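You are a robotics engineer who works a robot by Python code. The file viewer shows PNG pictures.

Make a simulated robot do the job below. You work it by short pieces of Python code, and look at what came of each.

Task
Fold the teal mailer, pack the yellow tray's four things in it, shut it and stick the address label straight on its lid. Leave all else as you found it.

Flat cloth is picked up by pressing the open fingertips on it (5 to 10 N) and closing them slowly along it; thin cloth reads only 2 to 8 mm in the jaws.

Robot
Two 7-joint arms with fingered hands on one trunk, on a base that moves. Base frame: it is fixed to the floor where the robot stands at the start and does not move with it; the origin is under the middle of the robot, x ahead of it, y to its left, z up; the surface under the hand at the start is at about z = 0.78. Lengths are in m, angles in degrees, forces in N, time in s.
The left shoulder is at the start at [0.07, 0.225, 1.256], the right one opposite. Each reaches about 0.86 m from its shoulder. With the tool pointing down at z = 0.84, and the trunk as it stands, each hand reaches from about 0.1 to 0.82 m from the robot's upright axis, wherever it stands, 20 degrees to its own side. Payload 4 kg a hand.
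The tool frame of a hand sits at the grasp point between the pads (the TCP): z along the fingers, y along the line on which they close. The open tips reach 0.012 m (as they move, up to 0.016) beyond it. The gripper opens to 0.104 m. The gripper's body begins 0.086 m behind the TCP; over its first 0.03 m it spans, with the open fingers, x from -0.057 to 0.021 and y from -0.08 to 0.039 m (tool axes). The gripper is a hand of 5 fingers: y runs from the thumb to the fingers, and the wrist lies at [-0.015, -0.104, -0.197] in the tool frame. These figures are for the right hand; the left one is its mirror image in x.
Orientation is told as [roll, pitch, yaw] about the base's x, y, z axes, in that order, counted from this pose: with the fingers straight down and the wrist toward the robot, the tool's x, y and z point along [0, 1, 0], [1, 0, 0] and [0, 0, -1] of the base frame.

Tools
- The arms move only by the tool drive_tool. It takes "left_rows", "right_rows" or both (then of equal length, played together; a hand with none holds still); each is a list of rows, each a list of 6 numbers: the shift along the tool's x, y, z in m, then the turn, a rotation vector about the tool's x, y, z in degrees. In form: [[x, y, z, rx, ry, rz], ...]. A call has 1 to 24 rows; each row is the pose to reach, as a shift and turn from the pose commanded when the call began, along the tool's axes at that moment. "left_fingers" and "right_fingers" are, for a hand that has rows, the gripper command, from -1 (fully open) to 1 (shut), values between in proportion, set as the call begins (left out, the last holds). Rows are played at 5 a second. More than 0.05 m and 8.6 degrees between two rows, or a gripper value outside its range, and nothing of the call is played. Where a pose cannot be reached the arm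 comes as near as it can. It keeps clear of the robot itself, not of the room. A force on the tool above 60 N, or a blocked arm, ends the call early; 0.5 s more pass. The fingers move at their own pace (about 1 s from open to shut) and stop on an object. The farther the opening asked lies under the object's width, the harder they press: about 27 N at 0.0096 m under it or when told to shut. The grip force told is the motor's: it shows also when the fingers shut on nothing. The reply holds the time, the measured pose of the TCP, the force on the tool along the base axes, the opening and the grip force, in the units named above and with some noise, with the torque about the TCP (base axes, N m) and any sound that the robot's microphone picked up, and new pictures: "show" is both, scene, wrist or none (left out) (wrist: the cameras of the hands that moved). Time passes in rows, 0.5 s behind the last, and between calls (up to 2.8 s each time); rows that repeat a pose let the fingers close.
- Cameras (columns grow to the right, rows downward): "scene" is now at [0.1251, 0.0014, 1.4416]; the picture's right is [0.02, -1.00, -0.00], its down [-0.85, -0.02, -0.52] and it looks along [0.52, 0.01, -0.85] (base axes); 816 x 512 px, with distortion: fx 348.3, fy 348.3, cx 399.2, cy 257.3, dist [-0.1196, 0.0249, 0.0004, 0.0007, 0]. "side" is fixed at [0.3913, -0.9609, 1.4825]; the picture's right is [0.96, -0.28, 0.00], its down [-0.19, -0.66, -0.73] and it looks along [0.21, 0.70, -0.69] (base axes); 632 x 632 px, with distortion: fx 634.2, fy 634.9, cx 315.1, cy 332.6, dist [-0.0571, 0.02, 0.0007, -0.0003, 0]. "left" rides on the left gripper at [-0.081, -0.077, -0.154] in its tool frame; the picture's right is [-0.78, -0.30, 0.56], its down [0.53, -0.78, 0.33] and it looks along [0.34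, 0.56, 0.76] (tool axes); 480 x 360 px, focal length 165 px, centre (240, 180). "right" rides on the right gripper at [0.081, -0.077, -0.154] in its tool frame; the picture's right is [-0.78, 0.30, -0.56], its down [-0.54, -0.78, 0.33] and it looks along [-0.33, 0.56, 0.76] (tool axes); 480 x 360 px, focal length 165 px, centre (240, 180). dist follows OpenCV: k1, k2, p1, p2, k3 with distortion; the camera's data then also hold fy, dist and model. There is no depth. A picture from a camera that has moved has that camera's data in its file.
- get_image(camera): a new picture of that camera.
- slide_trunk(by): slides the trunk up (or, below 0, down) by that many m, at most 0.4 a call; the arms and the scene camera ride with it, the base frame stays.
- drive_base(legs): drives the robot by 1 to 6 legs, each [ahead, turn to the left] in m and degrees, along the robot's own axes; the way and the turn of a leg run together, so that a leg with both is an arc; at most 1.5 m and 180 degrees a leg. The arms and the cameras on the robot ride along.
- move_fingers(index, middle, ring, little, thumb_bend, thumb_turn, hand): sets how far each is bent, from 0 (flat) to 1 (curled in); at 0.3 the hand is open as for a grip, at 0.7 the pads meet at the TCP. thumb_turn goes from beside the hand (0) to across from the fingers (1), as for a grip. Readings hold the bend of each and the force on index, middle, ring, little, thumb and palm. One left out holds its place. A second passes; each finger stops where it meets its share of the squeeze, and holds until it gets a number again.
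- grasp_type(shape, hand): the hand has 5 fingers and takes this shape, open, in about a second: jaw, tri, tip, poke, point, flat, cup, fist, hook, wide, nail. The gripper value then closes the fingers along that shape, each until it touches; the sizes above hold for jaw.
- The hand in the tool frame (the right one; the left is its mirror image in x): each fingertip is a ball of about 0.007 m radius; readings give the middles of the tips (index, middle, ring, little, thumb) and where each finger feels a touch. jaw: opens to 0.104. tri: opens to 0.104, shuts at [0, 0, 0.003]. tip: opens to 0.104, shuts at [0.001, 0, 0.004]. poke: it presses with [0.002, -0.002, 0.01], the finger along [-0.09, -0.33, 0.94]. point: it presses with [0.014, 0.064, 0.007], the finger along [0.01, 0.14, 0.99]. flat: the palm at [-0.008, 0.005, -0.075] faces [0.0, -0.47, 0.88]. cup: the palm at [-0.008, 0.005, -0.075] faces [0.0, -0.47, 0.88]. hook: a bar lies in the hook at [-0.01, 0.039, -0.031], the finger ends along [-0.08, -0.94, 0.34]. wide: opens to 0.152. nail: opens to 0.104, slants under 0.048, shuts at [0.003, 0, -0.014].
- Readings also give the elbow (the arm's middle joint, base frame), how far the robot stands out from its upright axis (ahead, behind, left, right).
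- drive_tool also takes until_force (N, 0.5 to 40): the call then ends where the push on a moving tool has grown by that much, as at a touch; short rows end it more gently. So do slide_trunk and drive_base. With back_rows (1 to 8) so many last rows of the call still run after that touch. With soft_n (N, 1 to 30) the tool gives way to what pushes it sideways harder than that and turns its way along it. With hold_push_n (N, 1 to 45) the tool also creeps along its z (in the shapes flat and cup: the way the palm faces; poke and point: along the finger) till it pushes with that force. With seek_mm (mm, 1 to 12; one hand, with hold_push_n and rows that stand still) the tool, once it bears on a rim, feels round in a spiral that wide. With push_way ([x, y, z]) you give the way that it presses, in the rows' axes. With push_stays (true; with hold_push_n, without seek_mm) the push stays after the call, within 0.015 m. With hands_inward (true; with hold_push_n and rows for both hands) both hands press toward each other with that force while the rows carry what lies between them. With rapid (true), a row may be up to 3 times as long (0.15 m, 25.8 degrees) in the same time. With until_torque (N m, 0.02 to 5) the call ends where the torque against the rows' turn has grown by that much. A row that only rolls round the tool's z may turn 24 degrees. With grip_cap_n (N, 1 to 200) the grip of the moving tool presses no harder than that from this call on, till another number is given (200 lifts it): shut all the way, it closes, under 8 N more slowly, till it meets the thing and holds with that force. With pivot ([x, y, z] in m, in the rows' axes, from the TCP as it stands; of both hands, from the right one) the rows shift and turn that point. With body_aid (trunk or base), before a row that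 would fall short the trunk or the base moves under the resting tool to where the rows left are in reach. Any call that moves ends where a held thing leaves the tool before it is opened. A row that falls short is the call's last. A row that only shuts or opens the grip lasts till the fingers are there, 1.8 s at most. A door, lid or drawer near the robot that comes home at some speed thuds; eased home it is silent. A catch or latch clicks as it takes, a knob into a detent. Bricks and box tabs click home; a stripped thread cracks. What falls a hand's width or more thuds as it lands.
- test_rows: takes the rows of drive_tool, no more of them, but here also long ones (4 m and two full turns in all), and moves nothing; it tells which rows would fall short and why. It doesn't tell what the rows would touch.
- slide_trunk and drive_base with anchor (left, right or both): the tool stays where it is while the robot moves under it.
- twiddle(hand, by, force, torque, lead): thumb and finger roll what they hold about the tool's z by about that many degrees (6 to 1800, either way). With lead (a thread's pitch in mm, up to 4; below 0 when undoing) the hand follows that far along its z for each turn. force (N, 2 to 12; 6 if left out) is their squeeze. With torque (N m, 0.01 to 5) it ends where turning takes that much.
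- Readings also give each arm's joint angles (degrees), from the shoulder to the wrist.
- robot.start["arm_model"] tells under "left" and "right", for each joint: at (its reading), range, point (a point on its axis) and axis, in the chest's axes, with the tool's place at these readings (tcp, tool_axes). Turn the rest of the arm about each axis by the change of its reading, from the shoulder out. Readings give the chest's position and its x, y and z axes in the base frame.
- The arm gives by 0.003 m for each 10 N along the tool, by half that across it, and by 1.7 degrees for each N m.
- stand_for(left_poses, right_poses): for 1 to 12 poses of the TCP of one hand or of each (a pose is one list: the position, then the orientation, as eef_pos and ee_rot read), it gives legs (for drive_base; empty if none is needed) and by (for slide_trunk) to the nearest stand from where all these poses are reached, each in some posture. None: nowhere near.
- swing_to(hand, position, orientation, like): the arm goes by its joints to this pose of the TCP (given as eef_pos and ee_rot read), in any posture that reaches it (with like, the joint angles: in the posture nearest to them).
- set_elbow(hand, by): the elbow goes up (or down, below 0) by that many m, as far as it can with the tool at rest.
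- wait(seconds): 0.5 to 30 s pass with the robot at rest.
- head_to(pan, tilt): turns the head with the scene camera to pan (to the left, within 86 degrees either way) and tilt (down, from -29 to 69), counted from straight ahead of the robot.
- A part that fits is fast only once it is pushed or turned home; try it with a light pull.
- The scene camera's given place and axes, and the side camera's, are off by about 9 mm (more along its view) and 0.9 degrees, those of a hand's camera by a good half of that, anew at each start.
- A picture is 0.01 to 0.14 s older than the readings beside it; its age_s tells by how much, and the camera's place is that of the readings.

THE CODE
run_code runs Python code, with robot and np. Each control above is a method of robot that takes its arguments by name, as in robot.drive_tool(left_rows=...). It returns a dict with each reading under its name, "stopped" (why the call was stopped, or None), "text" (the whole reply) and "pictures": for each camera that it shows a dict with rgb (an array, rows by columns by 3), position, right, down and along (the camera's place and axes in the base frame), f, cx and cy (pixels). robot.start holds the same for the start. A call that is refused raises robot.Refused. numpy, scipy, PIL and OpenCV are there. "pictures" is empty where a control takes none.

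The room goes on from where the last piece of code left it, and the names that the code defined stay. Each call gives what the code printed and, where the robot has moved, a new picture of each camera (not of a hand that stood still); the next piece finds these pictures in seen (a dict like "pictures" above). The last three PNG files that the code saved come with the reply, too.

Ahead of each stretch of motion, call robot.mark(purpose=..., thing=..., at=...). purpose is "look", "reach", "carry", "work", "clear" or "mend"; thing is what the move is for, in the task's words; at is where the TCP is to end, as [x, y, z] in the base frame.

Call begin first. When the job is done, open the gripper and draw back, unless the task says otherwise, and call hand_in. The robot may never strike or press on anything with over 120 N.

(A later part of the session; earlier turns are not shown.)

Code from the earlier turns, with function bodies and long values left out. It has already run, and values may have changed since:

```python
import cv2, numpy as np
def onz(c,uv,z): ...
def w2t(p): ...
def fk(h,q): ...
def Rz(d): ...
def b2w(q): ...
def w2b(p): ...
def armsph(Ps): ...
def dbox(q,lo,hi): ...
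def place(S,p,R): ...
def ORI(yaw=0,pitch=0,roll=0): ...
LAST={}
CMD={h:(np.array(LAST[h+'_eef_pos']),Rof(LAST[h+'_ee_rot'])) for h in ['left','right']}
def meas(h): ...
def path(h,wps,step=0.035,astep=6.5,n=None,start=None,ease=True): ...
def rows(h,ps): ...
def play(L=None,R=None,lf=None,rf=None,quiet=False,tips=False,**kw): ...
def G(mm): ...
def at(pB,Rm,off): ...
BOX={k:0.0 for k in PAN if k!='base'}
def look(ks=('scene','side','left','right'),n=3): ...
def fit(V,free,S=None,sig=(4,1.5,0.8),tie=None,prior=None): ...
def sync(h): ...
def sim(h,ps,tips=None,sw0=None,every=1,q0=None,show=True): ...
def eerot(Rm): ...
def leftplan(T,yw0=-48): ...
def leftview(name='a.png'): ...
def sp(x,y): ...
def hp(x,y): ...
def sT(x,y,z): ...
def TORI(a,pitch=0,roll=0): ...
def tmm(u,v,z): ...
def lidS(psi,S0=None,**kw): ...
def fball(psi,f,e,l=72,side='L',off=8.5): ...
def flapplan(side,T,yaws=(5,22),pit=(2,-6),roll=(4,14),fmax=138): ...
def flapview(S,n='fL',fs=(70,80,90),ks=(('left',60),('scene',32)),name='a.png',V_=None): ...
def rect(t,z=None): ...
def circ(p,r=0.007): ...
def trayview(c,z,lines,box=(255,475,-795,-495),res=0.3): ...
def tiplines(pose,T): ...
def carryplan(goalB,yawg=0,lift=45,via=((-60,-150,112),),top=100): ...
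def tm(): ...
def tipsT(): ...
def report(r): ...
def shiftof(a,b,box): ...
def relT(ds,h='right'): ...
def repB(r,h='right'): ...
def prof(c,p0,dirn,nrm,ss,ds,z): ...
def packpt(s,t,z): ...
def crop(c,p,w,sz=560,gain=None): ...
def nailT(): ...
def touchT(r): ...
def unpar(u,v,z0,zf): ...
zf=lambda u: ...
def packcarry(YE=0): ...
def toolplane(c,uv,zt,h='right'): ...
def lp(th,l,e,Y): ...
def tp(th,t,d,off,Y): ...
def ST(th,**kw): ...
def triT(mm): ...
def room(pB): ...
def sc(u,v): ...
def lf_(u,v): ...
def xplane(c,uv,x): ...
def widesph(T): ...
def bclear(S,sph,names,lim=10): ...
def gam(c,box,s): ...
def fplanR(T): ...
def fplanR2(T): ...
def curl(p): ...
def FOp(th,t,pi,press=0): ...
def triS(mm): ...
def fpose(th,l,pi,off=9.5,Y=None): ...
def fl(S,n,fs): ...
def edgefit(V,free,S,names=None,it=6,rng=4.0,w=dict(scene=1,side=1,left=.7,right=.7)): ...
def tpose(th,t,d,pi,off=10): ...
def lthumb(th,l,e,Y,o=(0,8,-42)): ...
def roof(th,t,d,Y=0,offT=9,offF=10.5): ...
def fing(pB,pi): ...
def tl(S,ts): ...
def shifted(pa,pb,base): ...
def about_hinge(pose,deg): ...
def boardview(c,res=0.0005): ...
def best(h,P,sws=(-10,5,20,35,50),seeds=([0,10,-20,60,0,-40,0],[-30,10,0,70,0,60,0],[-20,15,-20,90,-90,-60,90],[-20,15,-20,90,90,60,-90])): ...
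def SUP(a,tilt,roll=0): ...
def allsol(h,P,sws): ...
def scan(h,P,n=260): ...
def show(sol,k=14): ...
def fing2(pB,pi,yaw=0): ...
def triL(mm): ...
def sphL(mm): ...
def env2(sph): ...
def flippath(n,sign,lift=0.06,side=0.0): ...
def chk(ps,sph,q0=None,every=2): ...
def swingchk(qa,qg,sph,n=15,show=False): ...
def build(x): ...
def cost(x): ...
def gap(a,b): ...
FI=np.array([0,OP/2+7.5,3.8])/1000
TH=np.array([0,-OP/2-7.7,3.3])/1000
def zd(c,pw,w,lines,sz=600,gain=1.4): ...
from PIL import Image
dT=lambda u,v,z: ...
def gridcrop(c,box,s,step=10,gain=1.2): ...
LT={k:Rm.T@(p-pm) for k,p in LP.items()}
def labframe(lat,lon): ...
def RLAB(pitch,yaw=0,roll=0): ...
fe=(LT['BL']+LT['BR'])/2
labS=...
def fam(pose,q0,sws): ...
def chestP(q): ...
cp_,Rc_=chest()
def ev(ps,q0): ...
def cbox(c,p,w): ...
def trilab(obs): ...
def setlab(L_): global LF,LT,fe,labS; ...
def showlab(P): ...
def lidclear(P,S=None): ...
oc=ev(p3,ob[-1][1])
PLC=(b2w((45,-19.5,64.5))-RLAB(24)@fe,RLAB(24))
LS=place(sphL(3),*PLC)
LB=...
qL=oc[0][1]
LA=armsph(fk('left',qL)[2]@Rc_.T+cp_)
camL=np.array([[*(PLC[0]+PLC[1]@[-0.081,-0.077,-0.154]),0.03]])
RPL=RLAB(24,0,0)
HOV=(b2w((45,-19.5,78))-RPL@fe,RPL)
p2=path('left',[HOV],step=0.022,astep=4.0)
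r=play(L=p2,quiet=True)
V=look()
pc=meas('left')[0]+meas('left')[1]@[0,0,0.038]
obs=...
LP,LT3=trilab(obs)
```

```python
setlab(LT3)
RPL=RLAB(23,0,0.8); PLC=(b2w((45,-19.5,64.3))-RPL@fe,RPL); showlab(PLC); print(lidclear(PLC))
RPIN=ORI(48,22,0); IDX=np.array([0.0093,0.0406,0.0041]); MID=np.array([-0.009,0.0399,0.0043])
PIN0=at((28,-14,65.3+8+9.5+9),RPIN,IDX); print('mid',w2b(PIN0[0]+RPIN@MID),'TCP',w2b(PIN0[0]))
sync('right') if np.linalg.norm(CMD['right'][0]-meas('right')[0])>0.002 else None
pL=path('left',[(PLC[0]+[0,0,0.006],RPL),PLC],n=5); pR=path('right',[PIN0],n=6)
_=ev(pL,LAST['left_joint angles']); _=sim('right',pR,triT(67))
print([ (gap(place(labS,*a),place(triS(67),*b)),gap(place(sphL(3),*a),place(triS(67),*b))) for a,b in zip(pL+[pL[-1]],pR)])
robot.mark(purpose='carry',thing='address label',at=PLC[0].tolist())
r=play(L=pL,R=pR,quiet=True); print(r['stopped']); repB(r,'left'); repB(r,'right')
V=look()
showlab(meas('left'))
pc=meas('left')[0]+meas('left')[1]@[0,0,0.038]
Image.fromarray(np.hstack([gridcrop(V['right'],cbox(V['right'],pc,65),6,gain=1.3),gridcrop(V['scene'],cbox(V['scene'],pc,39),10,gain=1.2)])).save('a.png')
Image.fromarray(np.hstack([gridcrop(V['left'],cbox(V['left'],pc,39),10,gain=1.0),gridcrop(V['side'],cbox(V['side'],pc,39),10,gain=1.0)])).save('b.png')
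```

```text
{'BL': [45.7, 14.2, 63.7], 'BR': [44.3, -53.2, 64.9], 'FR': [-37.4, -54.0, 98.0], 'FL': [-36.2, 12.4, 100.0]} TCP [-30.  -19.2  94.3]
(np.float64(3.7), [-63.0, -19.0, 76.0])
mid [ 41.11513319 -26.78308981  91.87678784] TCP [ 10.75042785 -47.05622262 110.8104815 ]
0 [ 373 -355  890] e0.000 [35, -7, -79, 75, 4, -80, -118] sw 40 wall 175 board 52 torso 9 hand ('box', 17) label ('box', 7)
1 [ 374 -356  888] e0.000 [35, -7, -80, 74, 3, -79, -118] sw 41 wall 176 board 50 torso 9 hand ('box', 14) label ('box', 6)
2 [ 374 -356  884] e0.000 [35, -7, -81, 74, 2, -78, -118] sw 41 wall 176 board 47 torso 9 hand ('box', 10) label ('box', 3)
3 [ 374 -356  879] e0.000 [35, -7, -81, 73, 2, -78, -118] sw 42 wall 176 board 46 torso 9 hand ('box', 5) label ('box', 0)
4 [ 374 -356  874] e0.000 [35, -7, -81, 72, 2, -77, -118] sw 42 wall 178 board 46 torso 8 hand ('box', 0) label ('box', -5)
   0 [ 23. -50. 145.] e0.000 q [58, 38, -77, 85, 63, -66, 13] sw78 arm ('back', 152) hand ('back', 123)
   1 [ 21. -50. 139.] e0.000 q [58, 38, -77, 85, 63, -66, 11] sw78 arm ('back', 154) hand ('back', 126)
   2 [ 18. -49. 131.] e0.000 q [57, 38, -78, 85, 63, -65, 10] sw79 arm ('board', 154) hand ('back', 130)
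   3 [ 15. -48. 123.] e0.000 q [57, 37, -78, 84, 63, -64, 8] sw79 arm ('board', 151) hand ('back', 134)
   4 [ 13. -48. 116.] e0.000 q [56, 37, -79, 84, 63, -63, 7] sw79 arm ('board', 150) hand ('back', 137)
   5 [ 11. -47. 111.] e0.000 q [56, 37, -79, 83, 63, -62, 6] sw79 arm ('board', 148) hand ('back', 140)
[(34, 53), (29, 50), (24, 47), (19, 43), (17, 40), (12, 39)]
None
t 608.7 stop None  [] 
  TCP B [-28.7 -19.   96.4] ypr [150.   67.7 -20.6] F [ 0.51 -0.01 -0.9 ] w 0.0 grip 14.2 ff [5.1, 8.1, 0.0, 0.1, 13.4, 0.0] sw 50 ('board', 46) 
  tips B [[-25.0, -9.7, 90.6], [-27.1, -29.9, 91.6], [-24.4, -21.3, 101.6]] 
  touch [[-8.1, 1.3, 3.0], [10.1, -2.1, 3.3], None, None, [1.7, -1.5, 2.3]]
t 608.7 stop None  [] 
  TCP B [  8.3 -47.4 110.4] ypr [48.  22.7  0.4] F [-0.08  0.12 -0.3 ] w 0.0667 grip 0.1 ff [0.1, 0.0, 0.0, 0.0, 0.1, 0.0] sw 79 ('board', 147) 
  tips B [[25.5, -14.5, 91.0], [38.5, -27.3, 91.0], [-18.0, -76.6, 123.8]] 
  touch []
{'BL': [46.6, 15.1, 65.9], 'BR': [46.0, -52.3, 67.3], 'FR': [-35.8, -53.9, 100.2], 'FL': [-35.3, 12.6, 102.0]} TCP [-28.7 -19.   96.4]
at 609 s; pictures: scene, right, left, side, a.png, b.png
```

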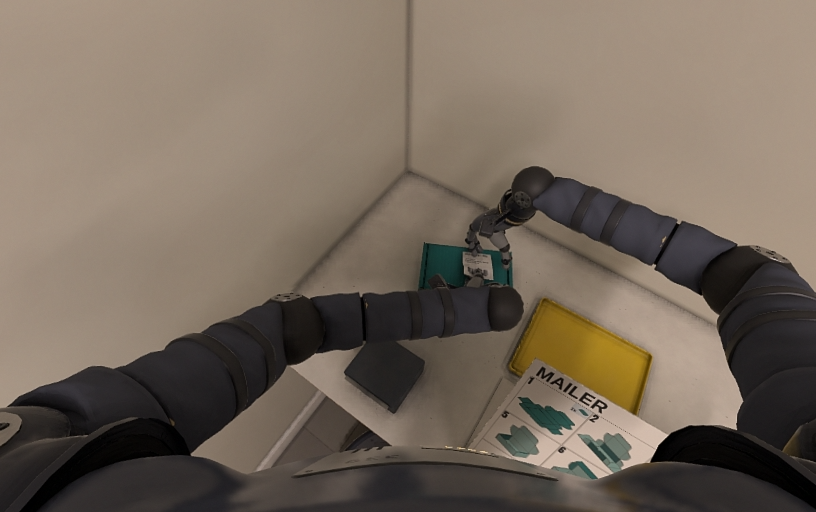

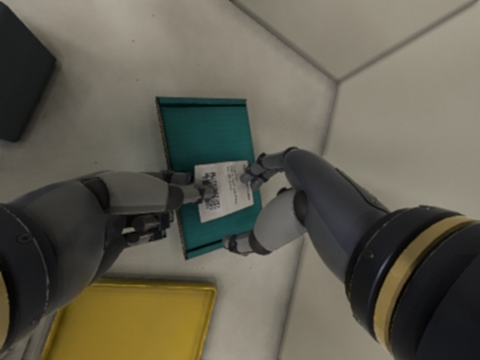

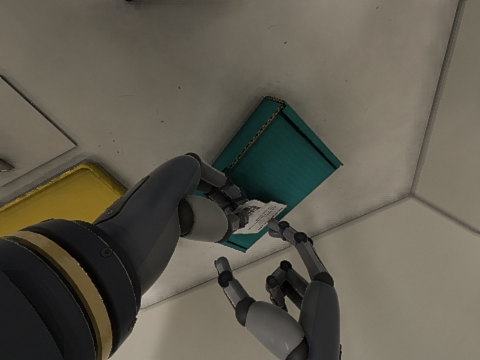

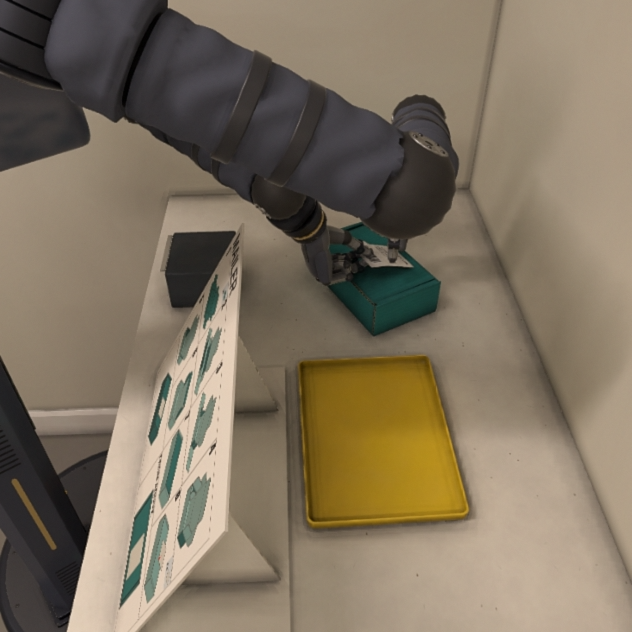

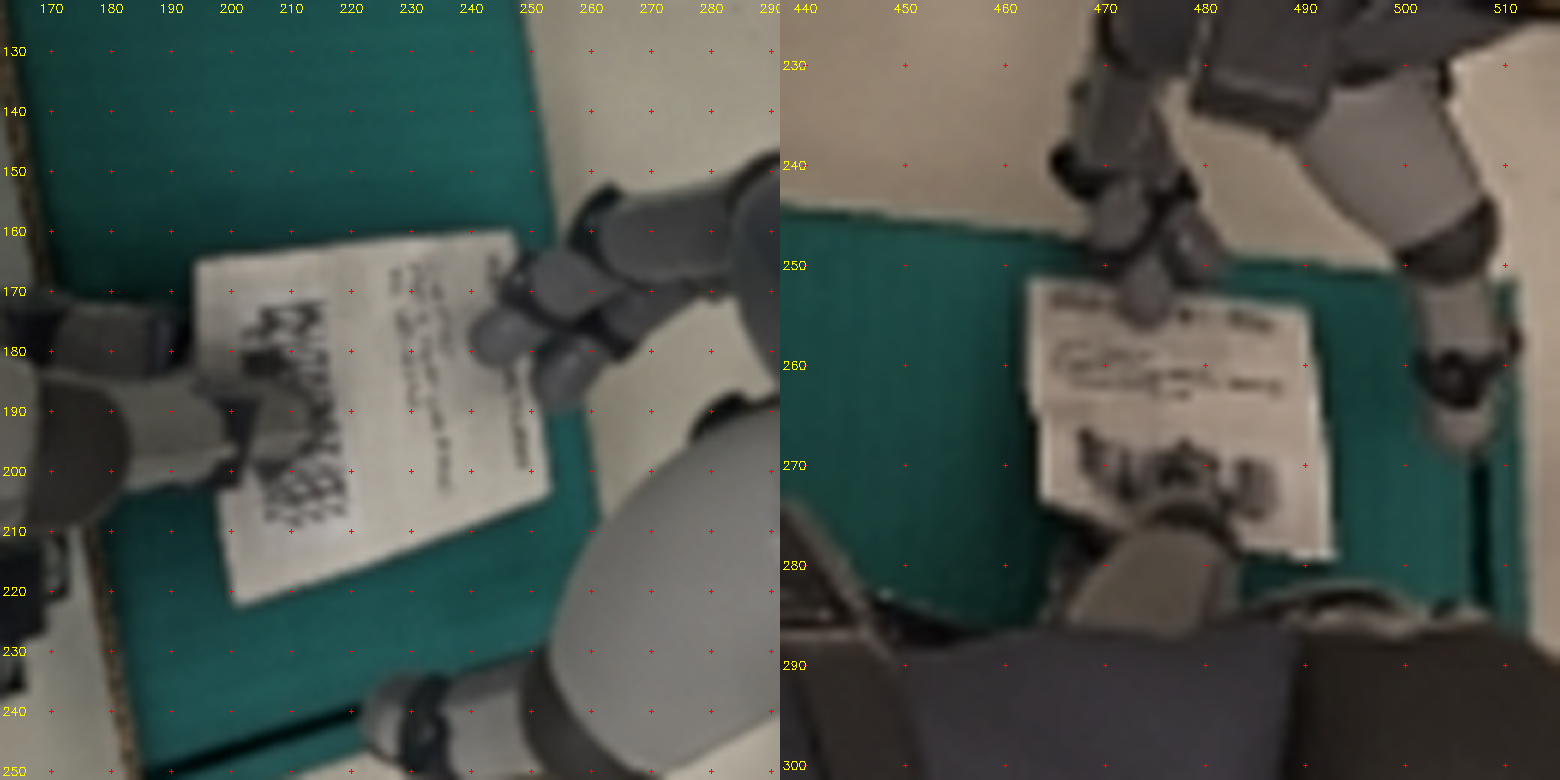

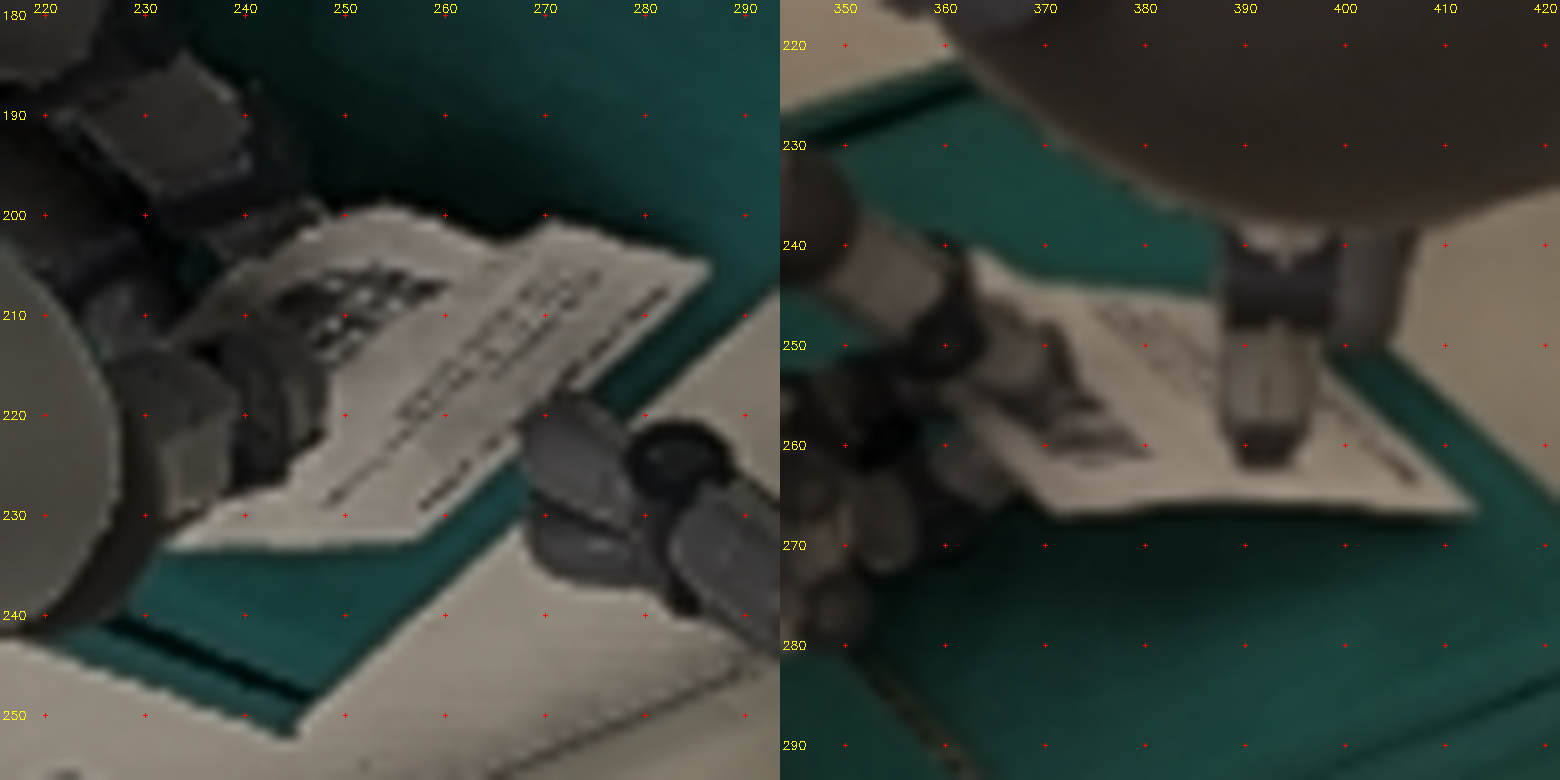

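```python
obs={'BL':[('right',(247.0,159.7)),('scene',(462.2,251.2)),('left',(286.7,204.8))],
'BR':[('right',(253.3,203.3)),('scene',(490.2,254.3)),('left',(257.5,232.6)),('side',(413.5,266.7))],
'FR':[('right',(200.4,222.6)),('side',(370.7,267.2)),('scene',(493.0,279.6))],
'FL':[('right',(193.7,164.8)),('scene',(463.4,273.2)),('left',(254.0,198.7))]}
LP,LT4=trilab(obs)
for k,c,uv in (('BL','right',(247.0,159.7)),('BR','right',(253.3,203.3)),('BL','scene',(462.2,251.2)),('BR','scene',(490.2,254.3)),('BR','side',(413.5,266.7)),('BL','left',(286.7,204.8)),('BR','left',(257.5,232.6))):
    print(k,c,np.round(w2b(onz(V[c],uv,0.78+0.0655)),1))
print(r['text'][:800])
```

```text
BL B [50.  10.  61.9] [[-0.4, 0.4], [0.1, -0.1], [0.5, -0.1]] tool [-38.4  11.6  81.4]
BR B [ 46.2 -55.2  66.6] [[-0.8, -0.5], [0.1, -0.1], [-0.1, 0.3], [0.5, -0.1]] tool [25.1 -3.9 84.6]
FR B [-38.8 -54.5  97.7] [[-1.0, -0.6], [0.7, -0.2], [0.2, 0.0]] tool [36.3 -4.6 -5.2]
FL B [-34.6  10.4 104.1] [[0.1, -0.0], [-0.0, 0.0], [-0.0, 0.1]] tool [-28.6   0.4 -12. ]
BL right [[49.  10.4 65.5]]
BR right [[ 47.9 -56.4  65.5]]
BL scene [[47.2 10.6 65.5]]
BR scene [[ 46.8 -55.2  65.5]]
BR side [[ 46.4 -53.8  65.5]]
BL left [[45.6 10.7 65.5]]
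BR left [[ 47.1 -55.4  65.5]]
time: 608.7
left_eef_pos: [0.6995, -0.1864, 0.8764]
left_ee_rot: [-20.6, 67.7, 162.7]
left_contact_force: [0.5, 0.1, -0.9]
left_moment: [-0.02, -0.01, 0.02]
left_grip_width: 0.0
left_finger_force: 14.2
left_shape: tri
left_bend: [0.7, 0.71, 1.0, 1.0, 0.71, 1.0]
left_finger forces: [5.1, 8.1, 0.0, 0.1, 13.4, 0.0]
left_fingertips: [[-0.009, 0.0059, 0.0043], [0.0109, 0.0018, 0.0046], [0.0243, -0.0052, -0.067], [0.0374, -0.0055, -0.071], [0.0007, -0.0066, 0.0024]]
left_touch: [[-0.0081, 0.0013, 0.003], [0.0101, -0.0021, 0.0033], -, -, [0.0017, -0.0015, 0.0023]]
left_joint angles: [40.0, -7.0, -87.9, 71.9, 7.4, -76.4, -112.3]
left_elbow: [0.3976, 0.0339, 1.0966]
right_eef_pos: [0.7419, -0.2059, 0.8904]
right_ee_rot: [0.4, 22.7, 60.7]
right_contact_force: [-0.1, 0.1, -0.3]
right_moment: [-0.03,
at 609 s; pictures: none, as the robot has not moved
```

```python
dB=lambda x,y,z: b2w((x,y,z))-b2w((0,0,0))
p0=CMD['right'][0]
pR=path('right',[(p0+dB(3,-1,-7),RPIN),(p0+dB(3,-1,-22),RPIN)],step=0.004,ease=False)
robot.mark(purpose='work',thing='address label',at=(p0+dB(3,-1,-17)).tolist())
r=play(R=pR,until_force=3.5,quiet=True); print(r['stopped']); repB(r,'right'); repB(r,'left')
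V=look()
pc=b2w((5,-22,78))
Image.fromarray(np.hstack([gridcrop(V['right'],cbox(V['right'],pc,65),6,gain=1.3),gridcrop(V['scene'],cbox(V['scene'],pc,39),10,gain=1.2)])).save('a.png')
Image.fromarray(np.hstack([gridcrop(V['left'],cbox(V['left'],pc,39),10,gain=1.2),gridcrop(V['side'],cbox(V['side'],pc,39),10,gain=1.2)])).save('b.png')
```

```text
stopped in row 6 (right hand): the force on the tool changed by as much as was asked; the commanded pose now lies on the row's line, as far along as the tool got
t 610.6 stop stopped in row 6 (right hand): the force on the tool changed by as much as was asked; the commanded pose now lies on the row's line, as far along as the tool got  [] 
  TCP B [ 14.5 -45.8  91.6] ypr [48.5 22.5  0.4] F [-1.35  0.82  1.3 ] w 0.0678 grip 0.0 ff [1.9, 0.0, 0.0, 0.0, 0.0, 0.0] sw 79 ('board', 142) 
  tips B [[31.7, -14.7, 72.6], [44.6, -25.5, 72.3], [-11.6, -75.3, 104.9]] 
  touch [[11.8, 41.6, 11.9], None, None, None, None]
t 610.6 stop stopped in row 6 (right hand): the force on the tool changed by as much as was asked; the commanded pose now lies on the row's line, as far along as the tool got  [] 
  TCP B [-28.7 -19.1  94.2] ypr [150.   67.7 -20.5] F [ 0.33 -0.79 -1.  ] w 0.0 grip 14.8 ff [4.9, 9.5, 0.1, 0.0, 13.6, 0.1] sw 50 ('board', 46) 
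  tips B [[-25.0, -9.8, 88.4], [-28.6, -25.8, 89.1], [-24.7, -20.5, 98.7]] 
  touch [[-9.8, 0.6, 2.7], [6.6, -0.9, 3.5], None, None, [0.5, -0.9, 3.4]]
at 611 s; pictures: scene, right, side, a.png, b.png
```

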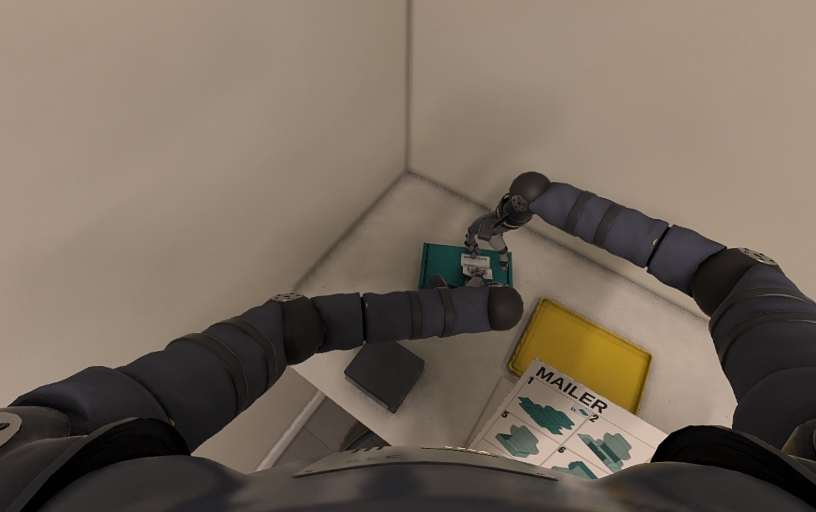

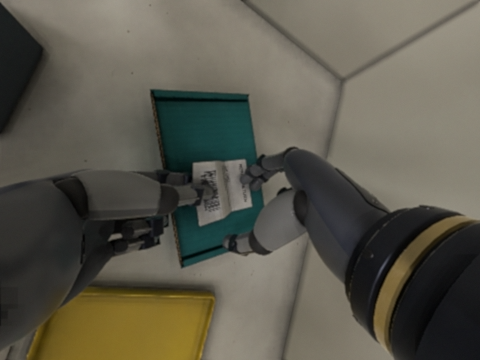

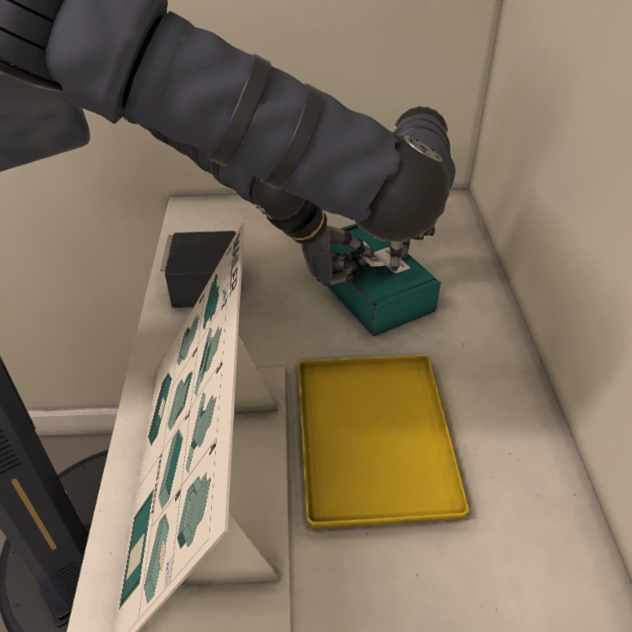

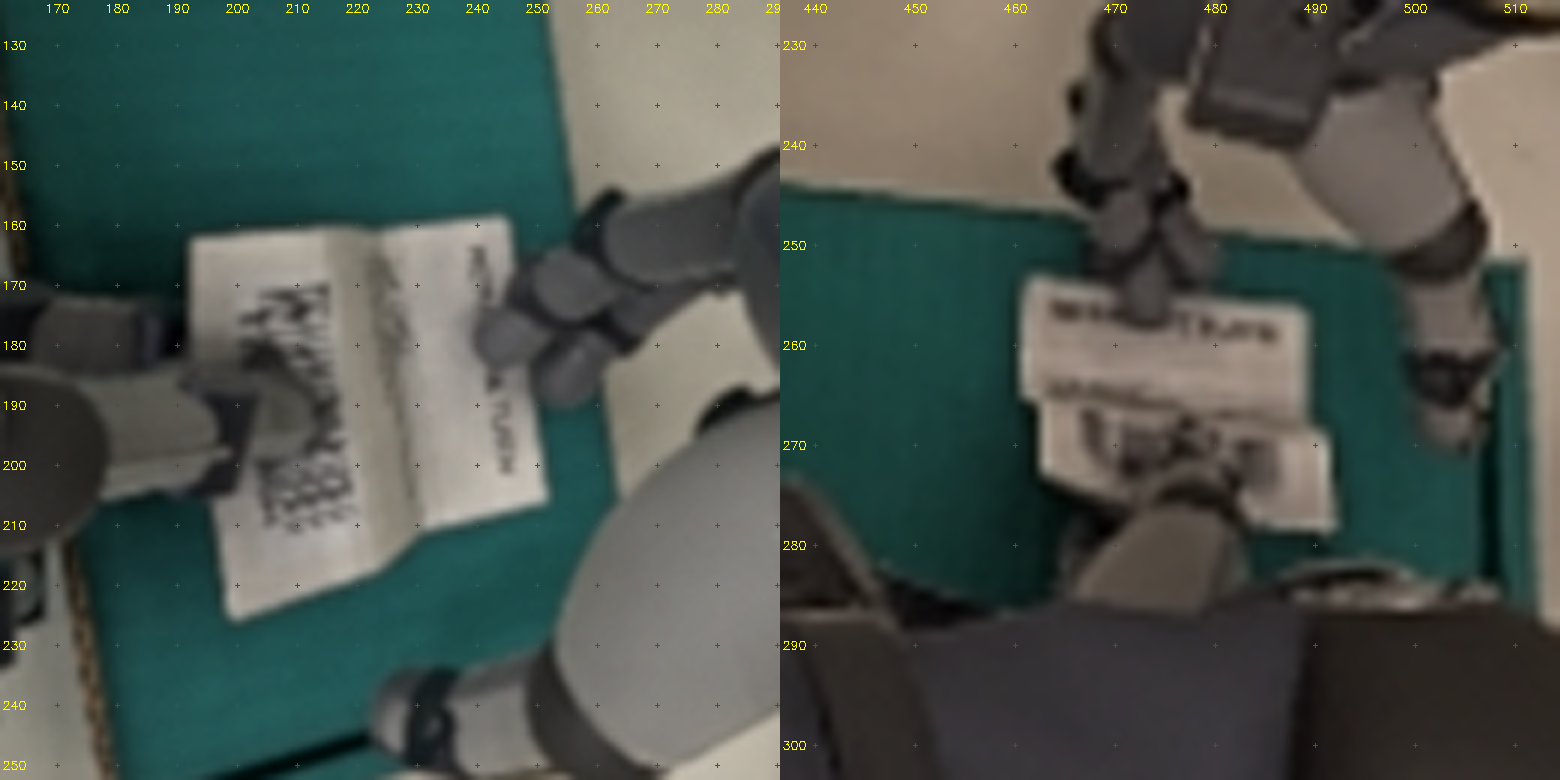

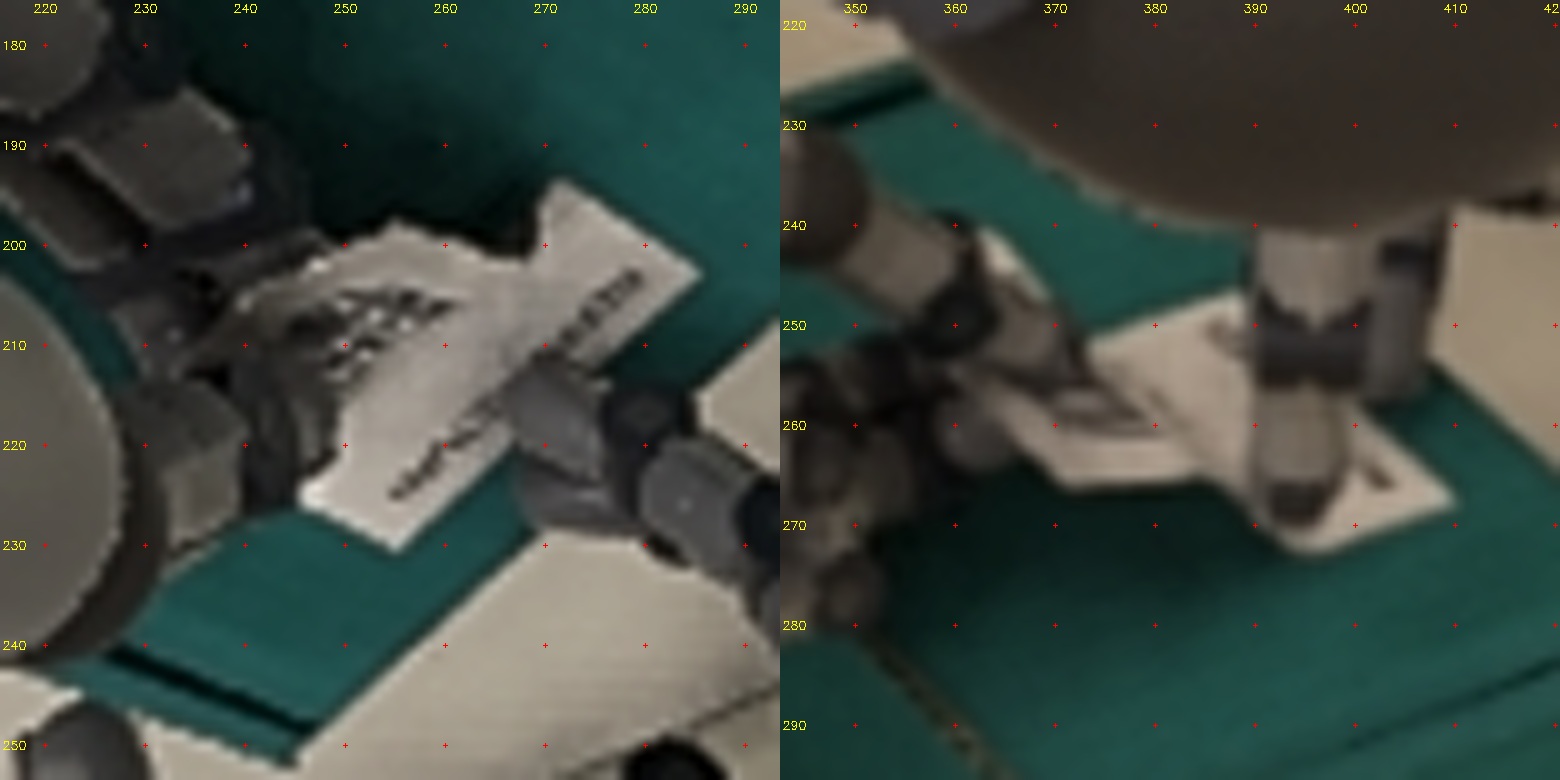

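```python
def onlid(items,z=0.0645):
    for k,c,uv in items: print(k,c,np.round(w2b(onz(V[c],uv,0.78+z)),1))
onlid((('BL','right',(245.0,158.3)),('BR','right',(251.8,206.2)),('BL','scene',(461.0,252.9)),('BR','scene',(489.3,256.1)),('BR','side',(410.2,267.9)),('BL','left',(285.7,202.8)),('BR','left',(255.2,230.8)),('KL','left',(271.0,193.0)),('KR','side',(395,273)),('KR','right',(230.5,211.5)),('KL','right',(224,160.8))))
S2=fit(V,['x','y','yaw'],dict(BOX),sig=(3,1.5,0.8))
```

```text
BL right [[42.3 13.  64.5]]
BR right [[ 41.4 -55.   64.5]]
BL scene [[42.6 12.8 64.5]]
BR scene [[ 41.9 -53.5  64.5]]
BR side [[ 40.6 -52.7  64.5]]
BL left [[40.7 11.6 64.5]]
BR left [[ 40.2 -54.9  64.5]]
KL left [[ 8.4 12.1 64.5]]
KR side [[ 11.1 -51.5  64.5]]
KR right [[  9.1 -54.9  64.5]]
KL right [[11.4 13.1 64.5]]
fit {'x': 722.6, 'y': -161.3, 'yaw': 13.1} sd [0.3 0.2 0.2] rms 0.058
at 611 s; pictures: none, as the robot has not moved
```

```python
p0,Ra=CMD['left']
OUT=(tmm(268,-335,912),Rz(-14)@Ra)
wpL=[(p0+dB(-3,0,2),Ra),(p0+dB(-28,2,4),Ra),(p0+dB(-55,14,9),Rz(-4)@Ra),OUT]
pL=[(p0+dB(0,0,1),Ra)]+path('left',wpL,step=0.016,astep=4)
def ev2(ps,q0,mm):
    o=sim('left',ps,triL(mm),q0=q0,show=False)
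    for i,(p,x) in enumerate(zip(ps,o)):
        Ps=chestP(x[1]); S=armsph(Ps)
        tor=int((dbox(S[3:,:3],[-0.14,-0.13,-0.22],[0.14,0.13,0.05])-S[3:,3]).min()*1000)
        e=env2(place(sphL(mm),*p)); e.pop('box')
        print(i,np.round(w2b(p[0])).astype(int),'e%.3f'%x[0],np.round(x[1]).astype(int).tolist(),'sw %.0f'%x[2],'wall',x[3]['wall'],'board',x[3]['board'],'torso',tor,'hand',sorted(e.items(),key=lambda x:x[1])[0],'lid',lidclear(p,sphL(mm)))
    return o
o=ev2(pL,LAST['left_joint angles'],12); fam(OUT,o[-1][1],[40,50,60,70,80])
print(robot.test_rows(left_rows=rows('left',pL))['text'])
```

```text
0 [-30 -19  95] e0.000 [40, -7, -88, 72, 8, -76, -113] sw 50 wall 164 board 46 torso 14 hand ('board', 46) lid (np.float64(2.1), [-64.0, -19.0, 75.0])
1 [-39 -19  97] e0.000 [40, -6, -88, 74, 7, -78, -112] sw 50 wall 162 board 39 torso 15 hand ('board', 39) lid (np.float64(4.6), [-66.0, -20.0, 77.0])
2 [-51 -18  98] e0.000 [39, -6, -89, 77, 6, -79, -111] sw 49 wall 161 board 32 torso 16 hand ('board', 32) lid (np.float64(6.9), [-70.0, -21.0, 77.0])
3 [-63 -16  99] e0.000 [38, -4, -90, 80, 6, -81, -111] sw 49 wall 156 board 28 torso 19 hand ('board', 28) lid (np.float64(12.5), [-71.0, -21.0, 82.0])
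4 [-76 -10 101] e0.000 [38, -2, -91, 84, 5, -82, -111] sw 49 wall 145 board 31 torso 25 hand ('board', 31) lid (np.float64(20.3), [-75.0, 1.0, 88.0])
5 [-88  -3 104] e0.000 [38, 1, -92, 88, 5, -82, -112] sw 50 wall 133 board 39 torso 32 hand ('board', 39) lid (np.float64(29.0), [-86.0, 7.0, 92.0])
6 [-97   5 109] e0.000 [38, 3, -92, 93, 5, -82, -113] sw 51 wall 119 board 52 torso 39 hand ('board', 52) lid (np.float64(38.3), [-95.0, 16.0, 96.0])
7 [-104   16  114] e0.000 [38, 6, -93, 97, 6, -83, -114] sw 52 wall 104 board 68 torso 48 hand ('disp', 51) lid (np.float64(47.0), [-102.0, 26.0, 102.0])
8 [-109   27  120] e0.000 [39, 9, -93, 101, 6, -82, -115] sw 53 wall 89 board 84 torso 56 hand ('disp', 48) lid (np.float64(54.5), [-106.0, 37.0, 108.0])
9 [-113   37  126] e0.000 [40, 12, -94, 104, 7, -82, -116] sw 54 wall 76 board 100 torso 63 hand ('disp', 47) lid (np.float64(60.8), [-109.0, 48.0, 113.0])
10 [-114   48  132] e0.000 [40, 14, -94, 107, 8, -82, -117] sw 56 wall 63 board 116 torso 71 hand ('disp', 49) lid (np.float64(66.2), [-111.0, 58.0, 119.0])
  sw 40 e0.000 [28, 14, -81, 107, 1, -83, -131] elbow [ -84 -146 1056] [('wall', 96), ('board', 116)]
  sw 50 e0.000 [36, 15, -89, 107, 5, -82, -122] elbow [ -56 -123 1079] [('wall', 73), ('board', 116)]
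  sw 60 e0.000 [44, 14, -97, 107, 9, -81, -114] elbow [ -27 -107 1106] [('wall', 56), ('board', 116)]
  sw 70 e0.000 [52, 13, -105, 107, 14, -80, -106] elbow [   2  -97 1135] [('wall', 47), ('board', 116)]
  sw 80 e0.000 [59, 10, -113, 107, 18, -77, -98] elbow [  30  -95 1167] [('wall', 44), ('board', 116)]
every row is in reach
left fingertips at the last pose, as now bent (base frame): [[0.605, -0.131, 0.907], [0.602, -0.147, 0.908], [0.537, -0.155, 0.938], [0.53, -0.166, 0.939], [0.605, -0.141, 0.918]]
at 611 s; pictures: scene, side
```

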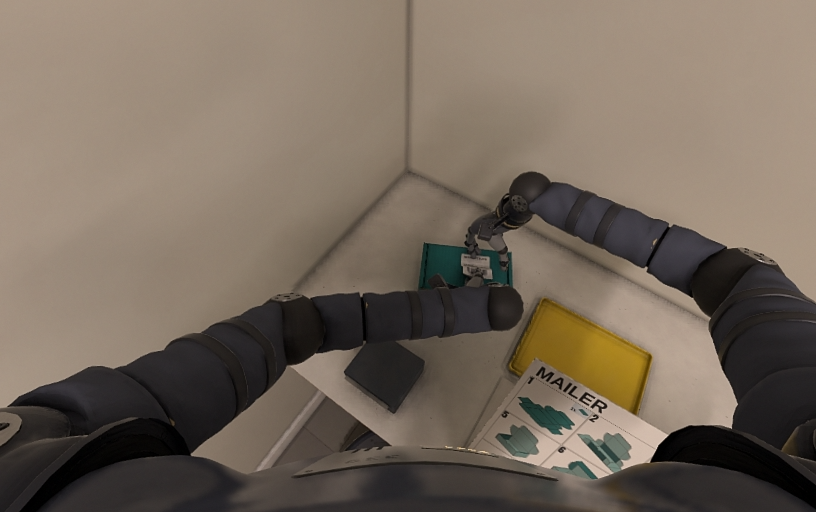

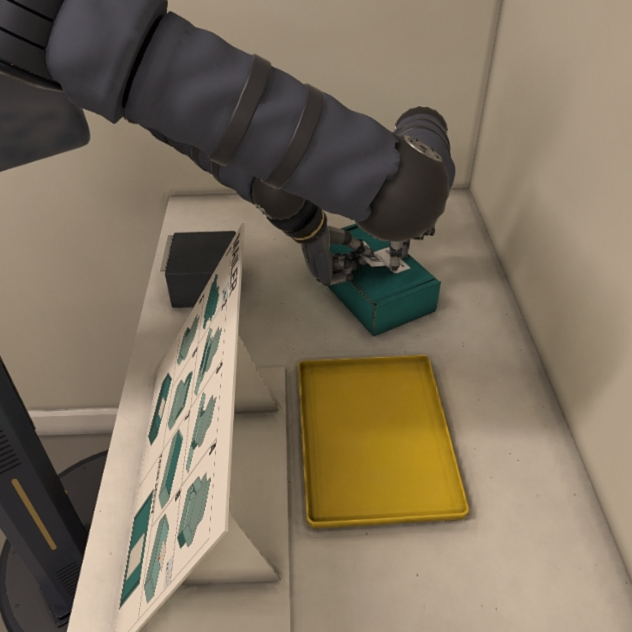

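```python
pL=[(p0+dB(0,0,0.8),Ra),(p0+dB(0,0,1.8),Ra)]+path('left',wpL,step=0.015,astep=4,start=(p0+dB(0,0,1.8),Ra))
pr0=CMD['right']; pR=[(pr0[0]+dB(0,0,-1.5),pr0[1]),(pr0[0]+dB(0,0,-2.8),pr0[1])]
robot.mark(purpose='clear',thing='address label',at=OUT[0].tolist())
r=play(L=pL,R=pR,lf=G(13),quiet=True); print(r['stopped']); repB(r,'right'); repB(r,'left')
V=look()
pc=b2w((-4,-21,68))
Image.fromarray(np.hstack([gridcrop(V['right'],cbox(V['right'],pc,65),6,gain=1.3),gridcrop(V['scene'],cbox(V['scene'],pc,39),10,gain=1.2)])).save('a.png')
Image.fromarray(np.hstack([gridcrop(V['left'],cbox(V['left'],pc,39),10,gain=1.2),gridcrop(V['side'],cbox(V['side'],pc,39),10,gain=1.2)])).save('b.png')
```

```text
None
t 614.4 stop None  [] 
  TCP B [ 14.5 -46.6  90.9] ypr [48.2 22.2  0.3] F [-0.46 -0.2   6.  ] w 0.0668 grip 0.0 ff [5.0, 0.9, 0.0, 0.0, 0.0, 0.1] sw 79 ('board', 141) 
  tips B [[31.3, -14.6, 72.4], [44.7, -26.3, 71.8], [-11.8, -76.0, 104.0]] 
  touch [[5.5, 43.6, 11.3], [-12.7, 40.2, 12.0], None, None, None]
t 614.4 stop None  [] 
  TCP B [-115.3   48.4  131.7] ypr [136.   67.5 -20.6] F [-0.09 -0.39 -0.2 ] w 0.0128 grip 0.1 ff [0.5, 0.0, 0.0, 0.0, 0.0, 0.0] sw 56 ('wall', 63) 
  tips B [[-111.3, 58.7, 116.9], [-119.6, 43.2, 116.1], [-109.0, 43.7, 143.8]] 
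  touch [[-10.3, 8.6, 4.8], None, None, None, None]
at 615 s; pictures: scene, left, side, a.png, b.png
```

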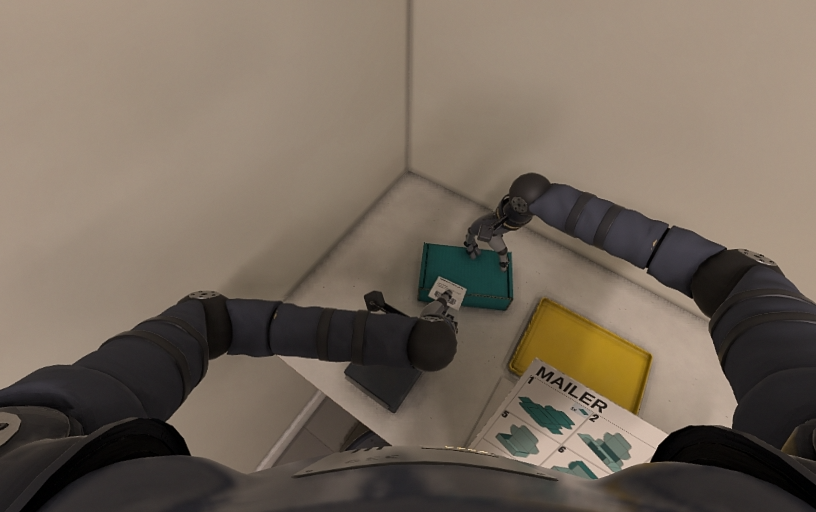

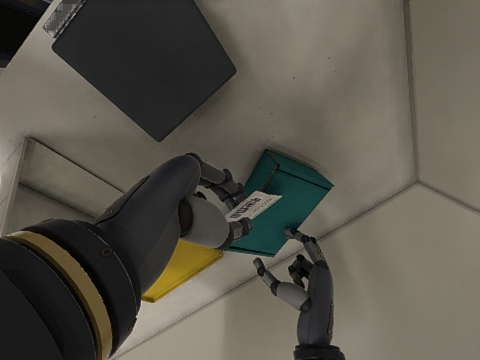

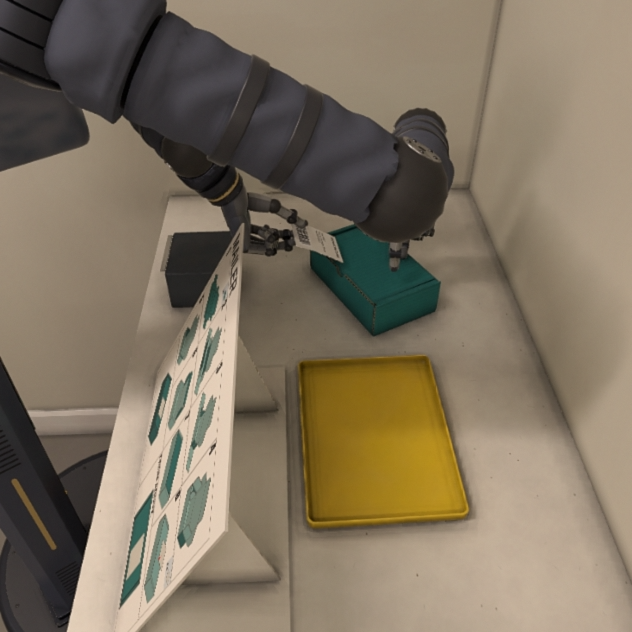

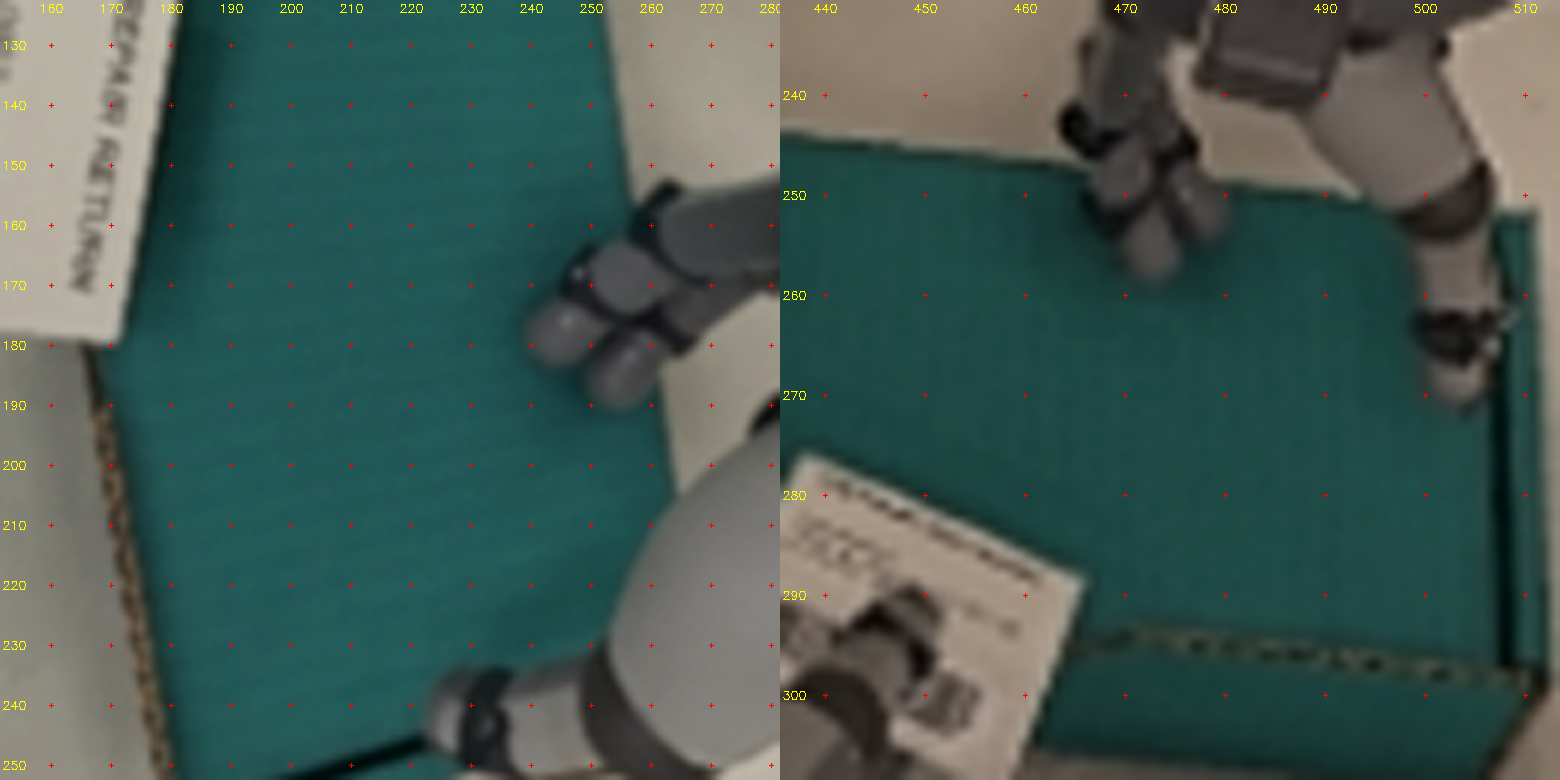

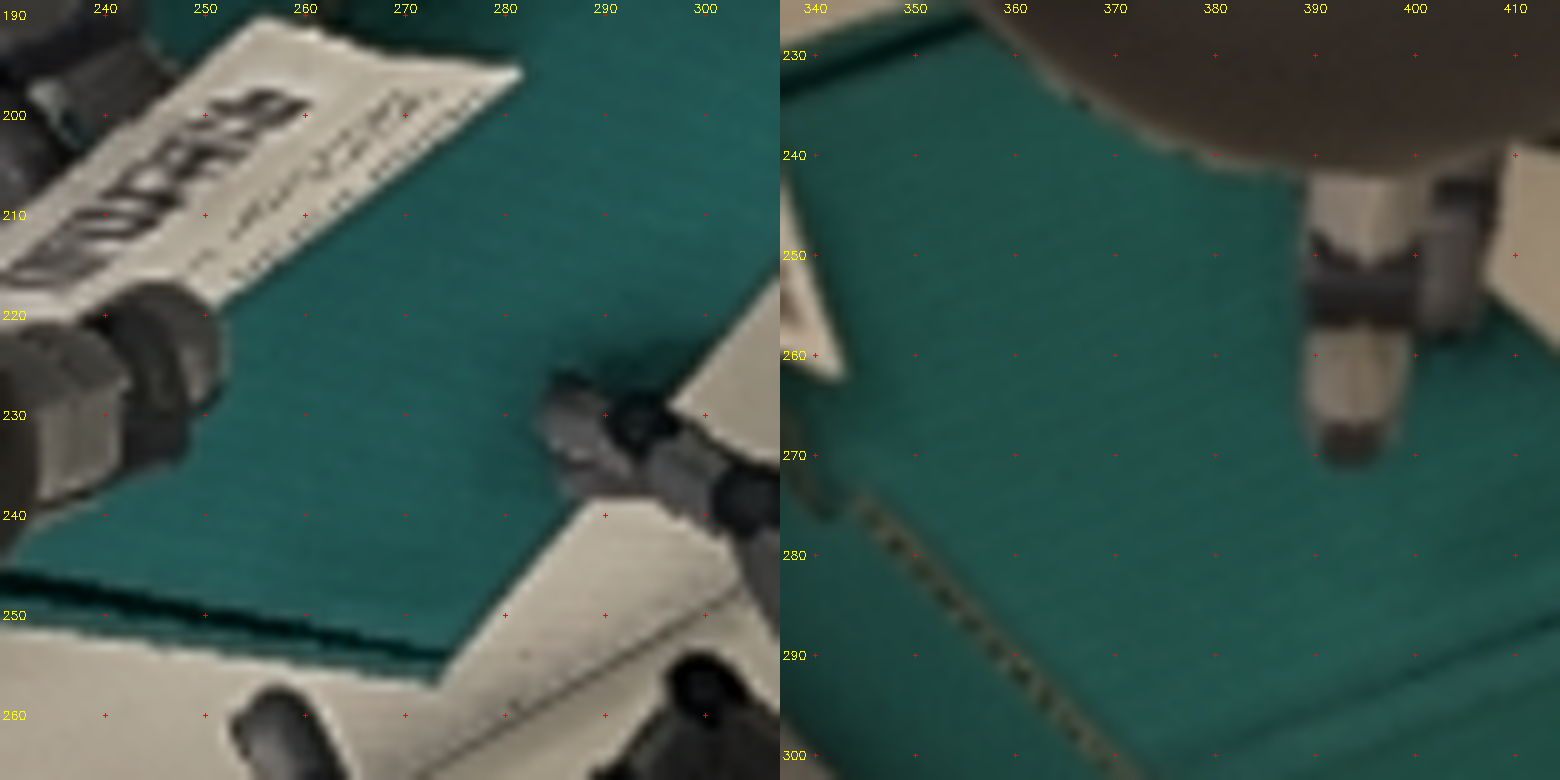

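```python
print(r['text'][:900])
pc=meas('left')[0]+meas('left')[1]@[0,0.015,0.035]
Image.fromarray(np.hstack([gridcrop(V['right'],cbox(V['right'],pc,65),6,gain=1.3),gridcrop(V['scene'],cbox(V['scene'],pc,39),10,gain=1.2)])).save('a.png')
Image.fromarray(np.hstack([gridcrop(V['left'],cbox(V['left'],pc,39),10,gain=1.2),gridcrop(V['side'],cbox(V['side'],pc,39),10,gain=1.2)])).save('b.png')
S2=fit(V,['x','y','yaw'],dict(BOX),sig=(3,1.5,0.8))
```

```text
time: 614.4
left_eef_pos: [0.6002, -0.1397, 0.9117]
left_ee_rot: [-20.6, 67.5, 148.8]
left_contact_force: [0.0, -0.4, -0.2]
left_moment: [0.0, -0.02, 0.02]
left_grip_width: 0.0128
left_finger_force: 0.1
left_shape: tri
left_bend: [0.63, 0.64, 0.95, 0.96, 0.65, 1.0]
left_finger forces: [0.5, 0.0, 0.0, 0.0, 0.0, 0.0]
left_fingertips: [[-0.0089, 0.0153, 0.0051], [0.0086, 0.0142, 0.0036], [0.0256, -0.0067, -0.0561], [0.0363, -0.0084, -0.062], [0.0, -0.0141, 0.0027]]
left_touch: [[-0.0103, 0.0086, 0.0048], -, -, -, -]
left_joint angles: [40.5, 14.1, -93.8, 106.7, 7.6, -81.9, -116.5]
left_elbow: [0.3557, 0.1511, 1.0947]
right_eef_pos: [0.7477, -0.2038, 0.8709]
right_ee_rot: [0.3, 22.2, 61.0]
right_contact_force: [-0.4, -0.3, 6.0]
right_moment: [0.17, -0.1, -0.01]
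right_grip_width: 0.0668
right_finger_force: 0.0
right_shape: tri
right_bend: [0.45, 0.45, 0.95, 0.96, 0.44, 0.99]
right_finger forc
fit {'x': 724.8, 'y': -160.4, 'yaw': 12.9} sd [0.3 0.2 0.2] rms 0.148
at 615 s; pictures: a.png, b.png
```

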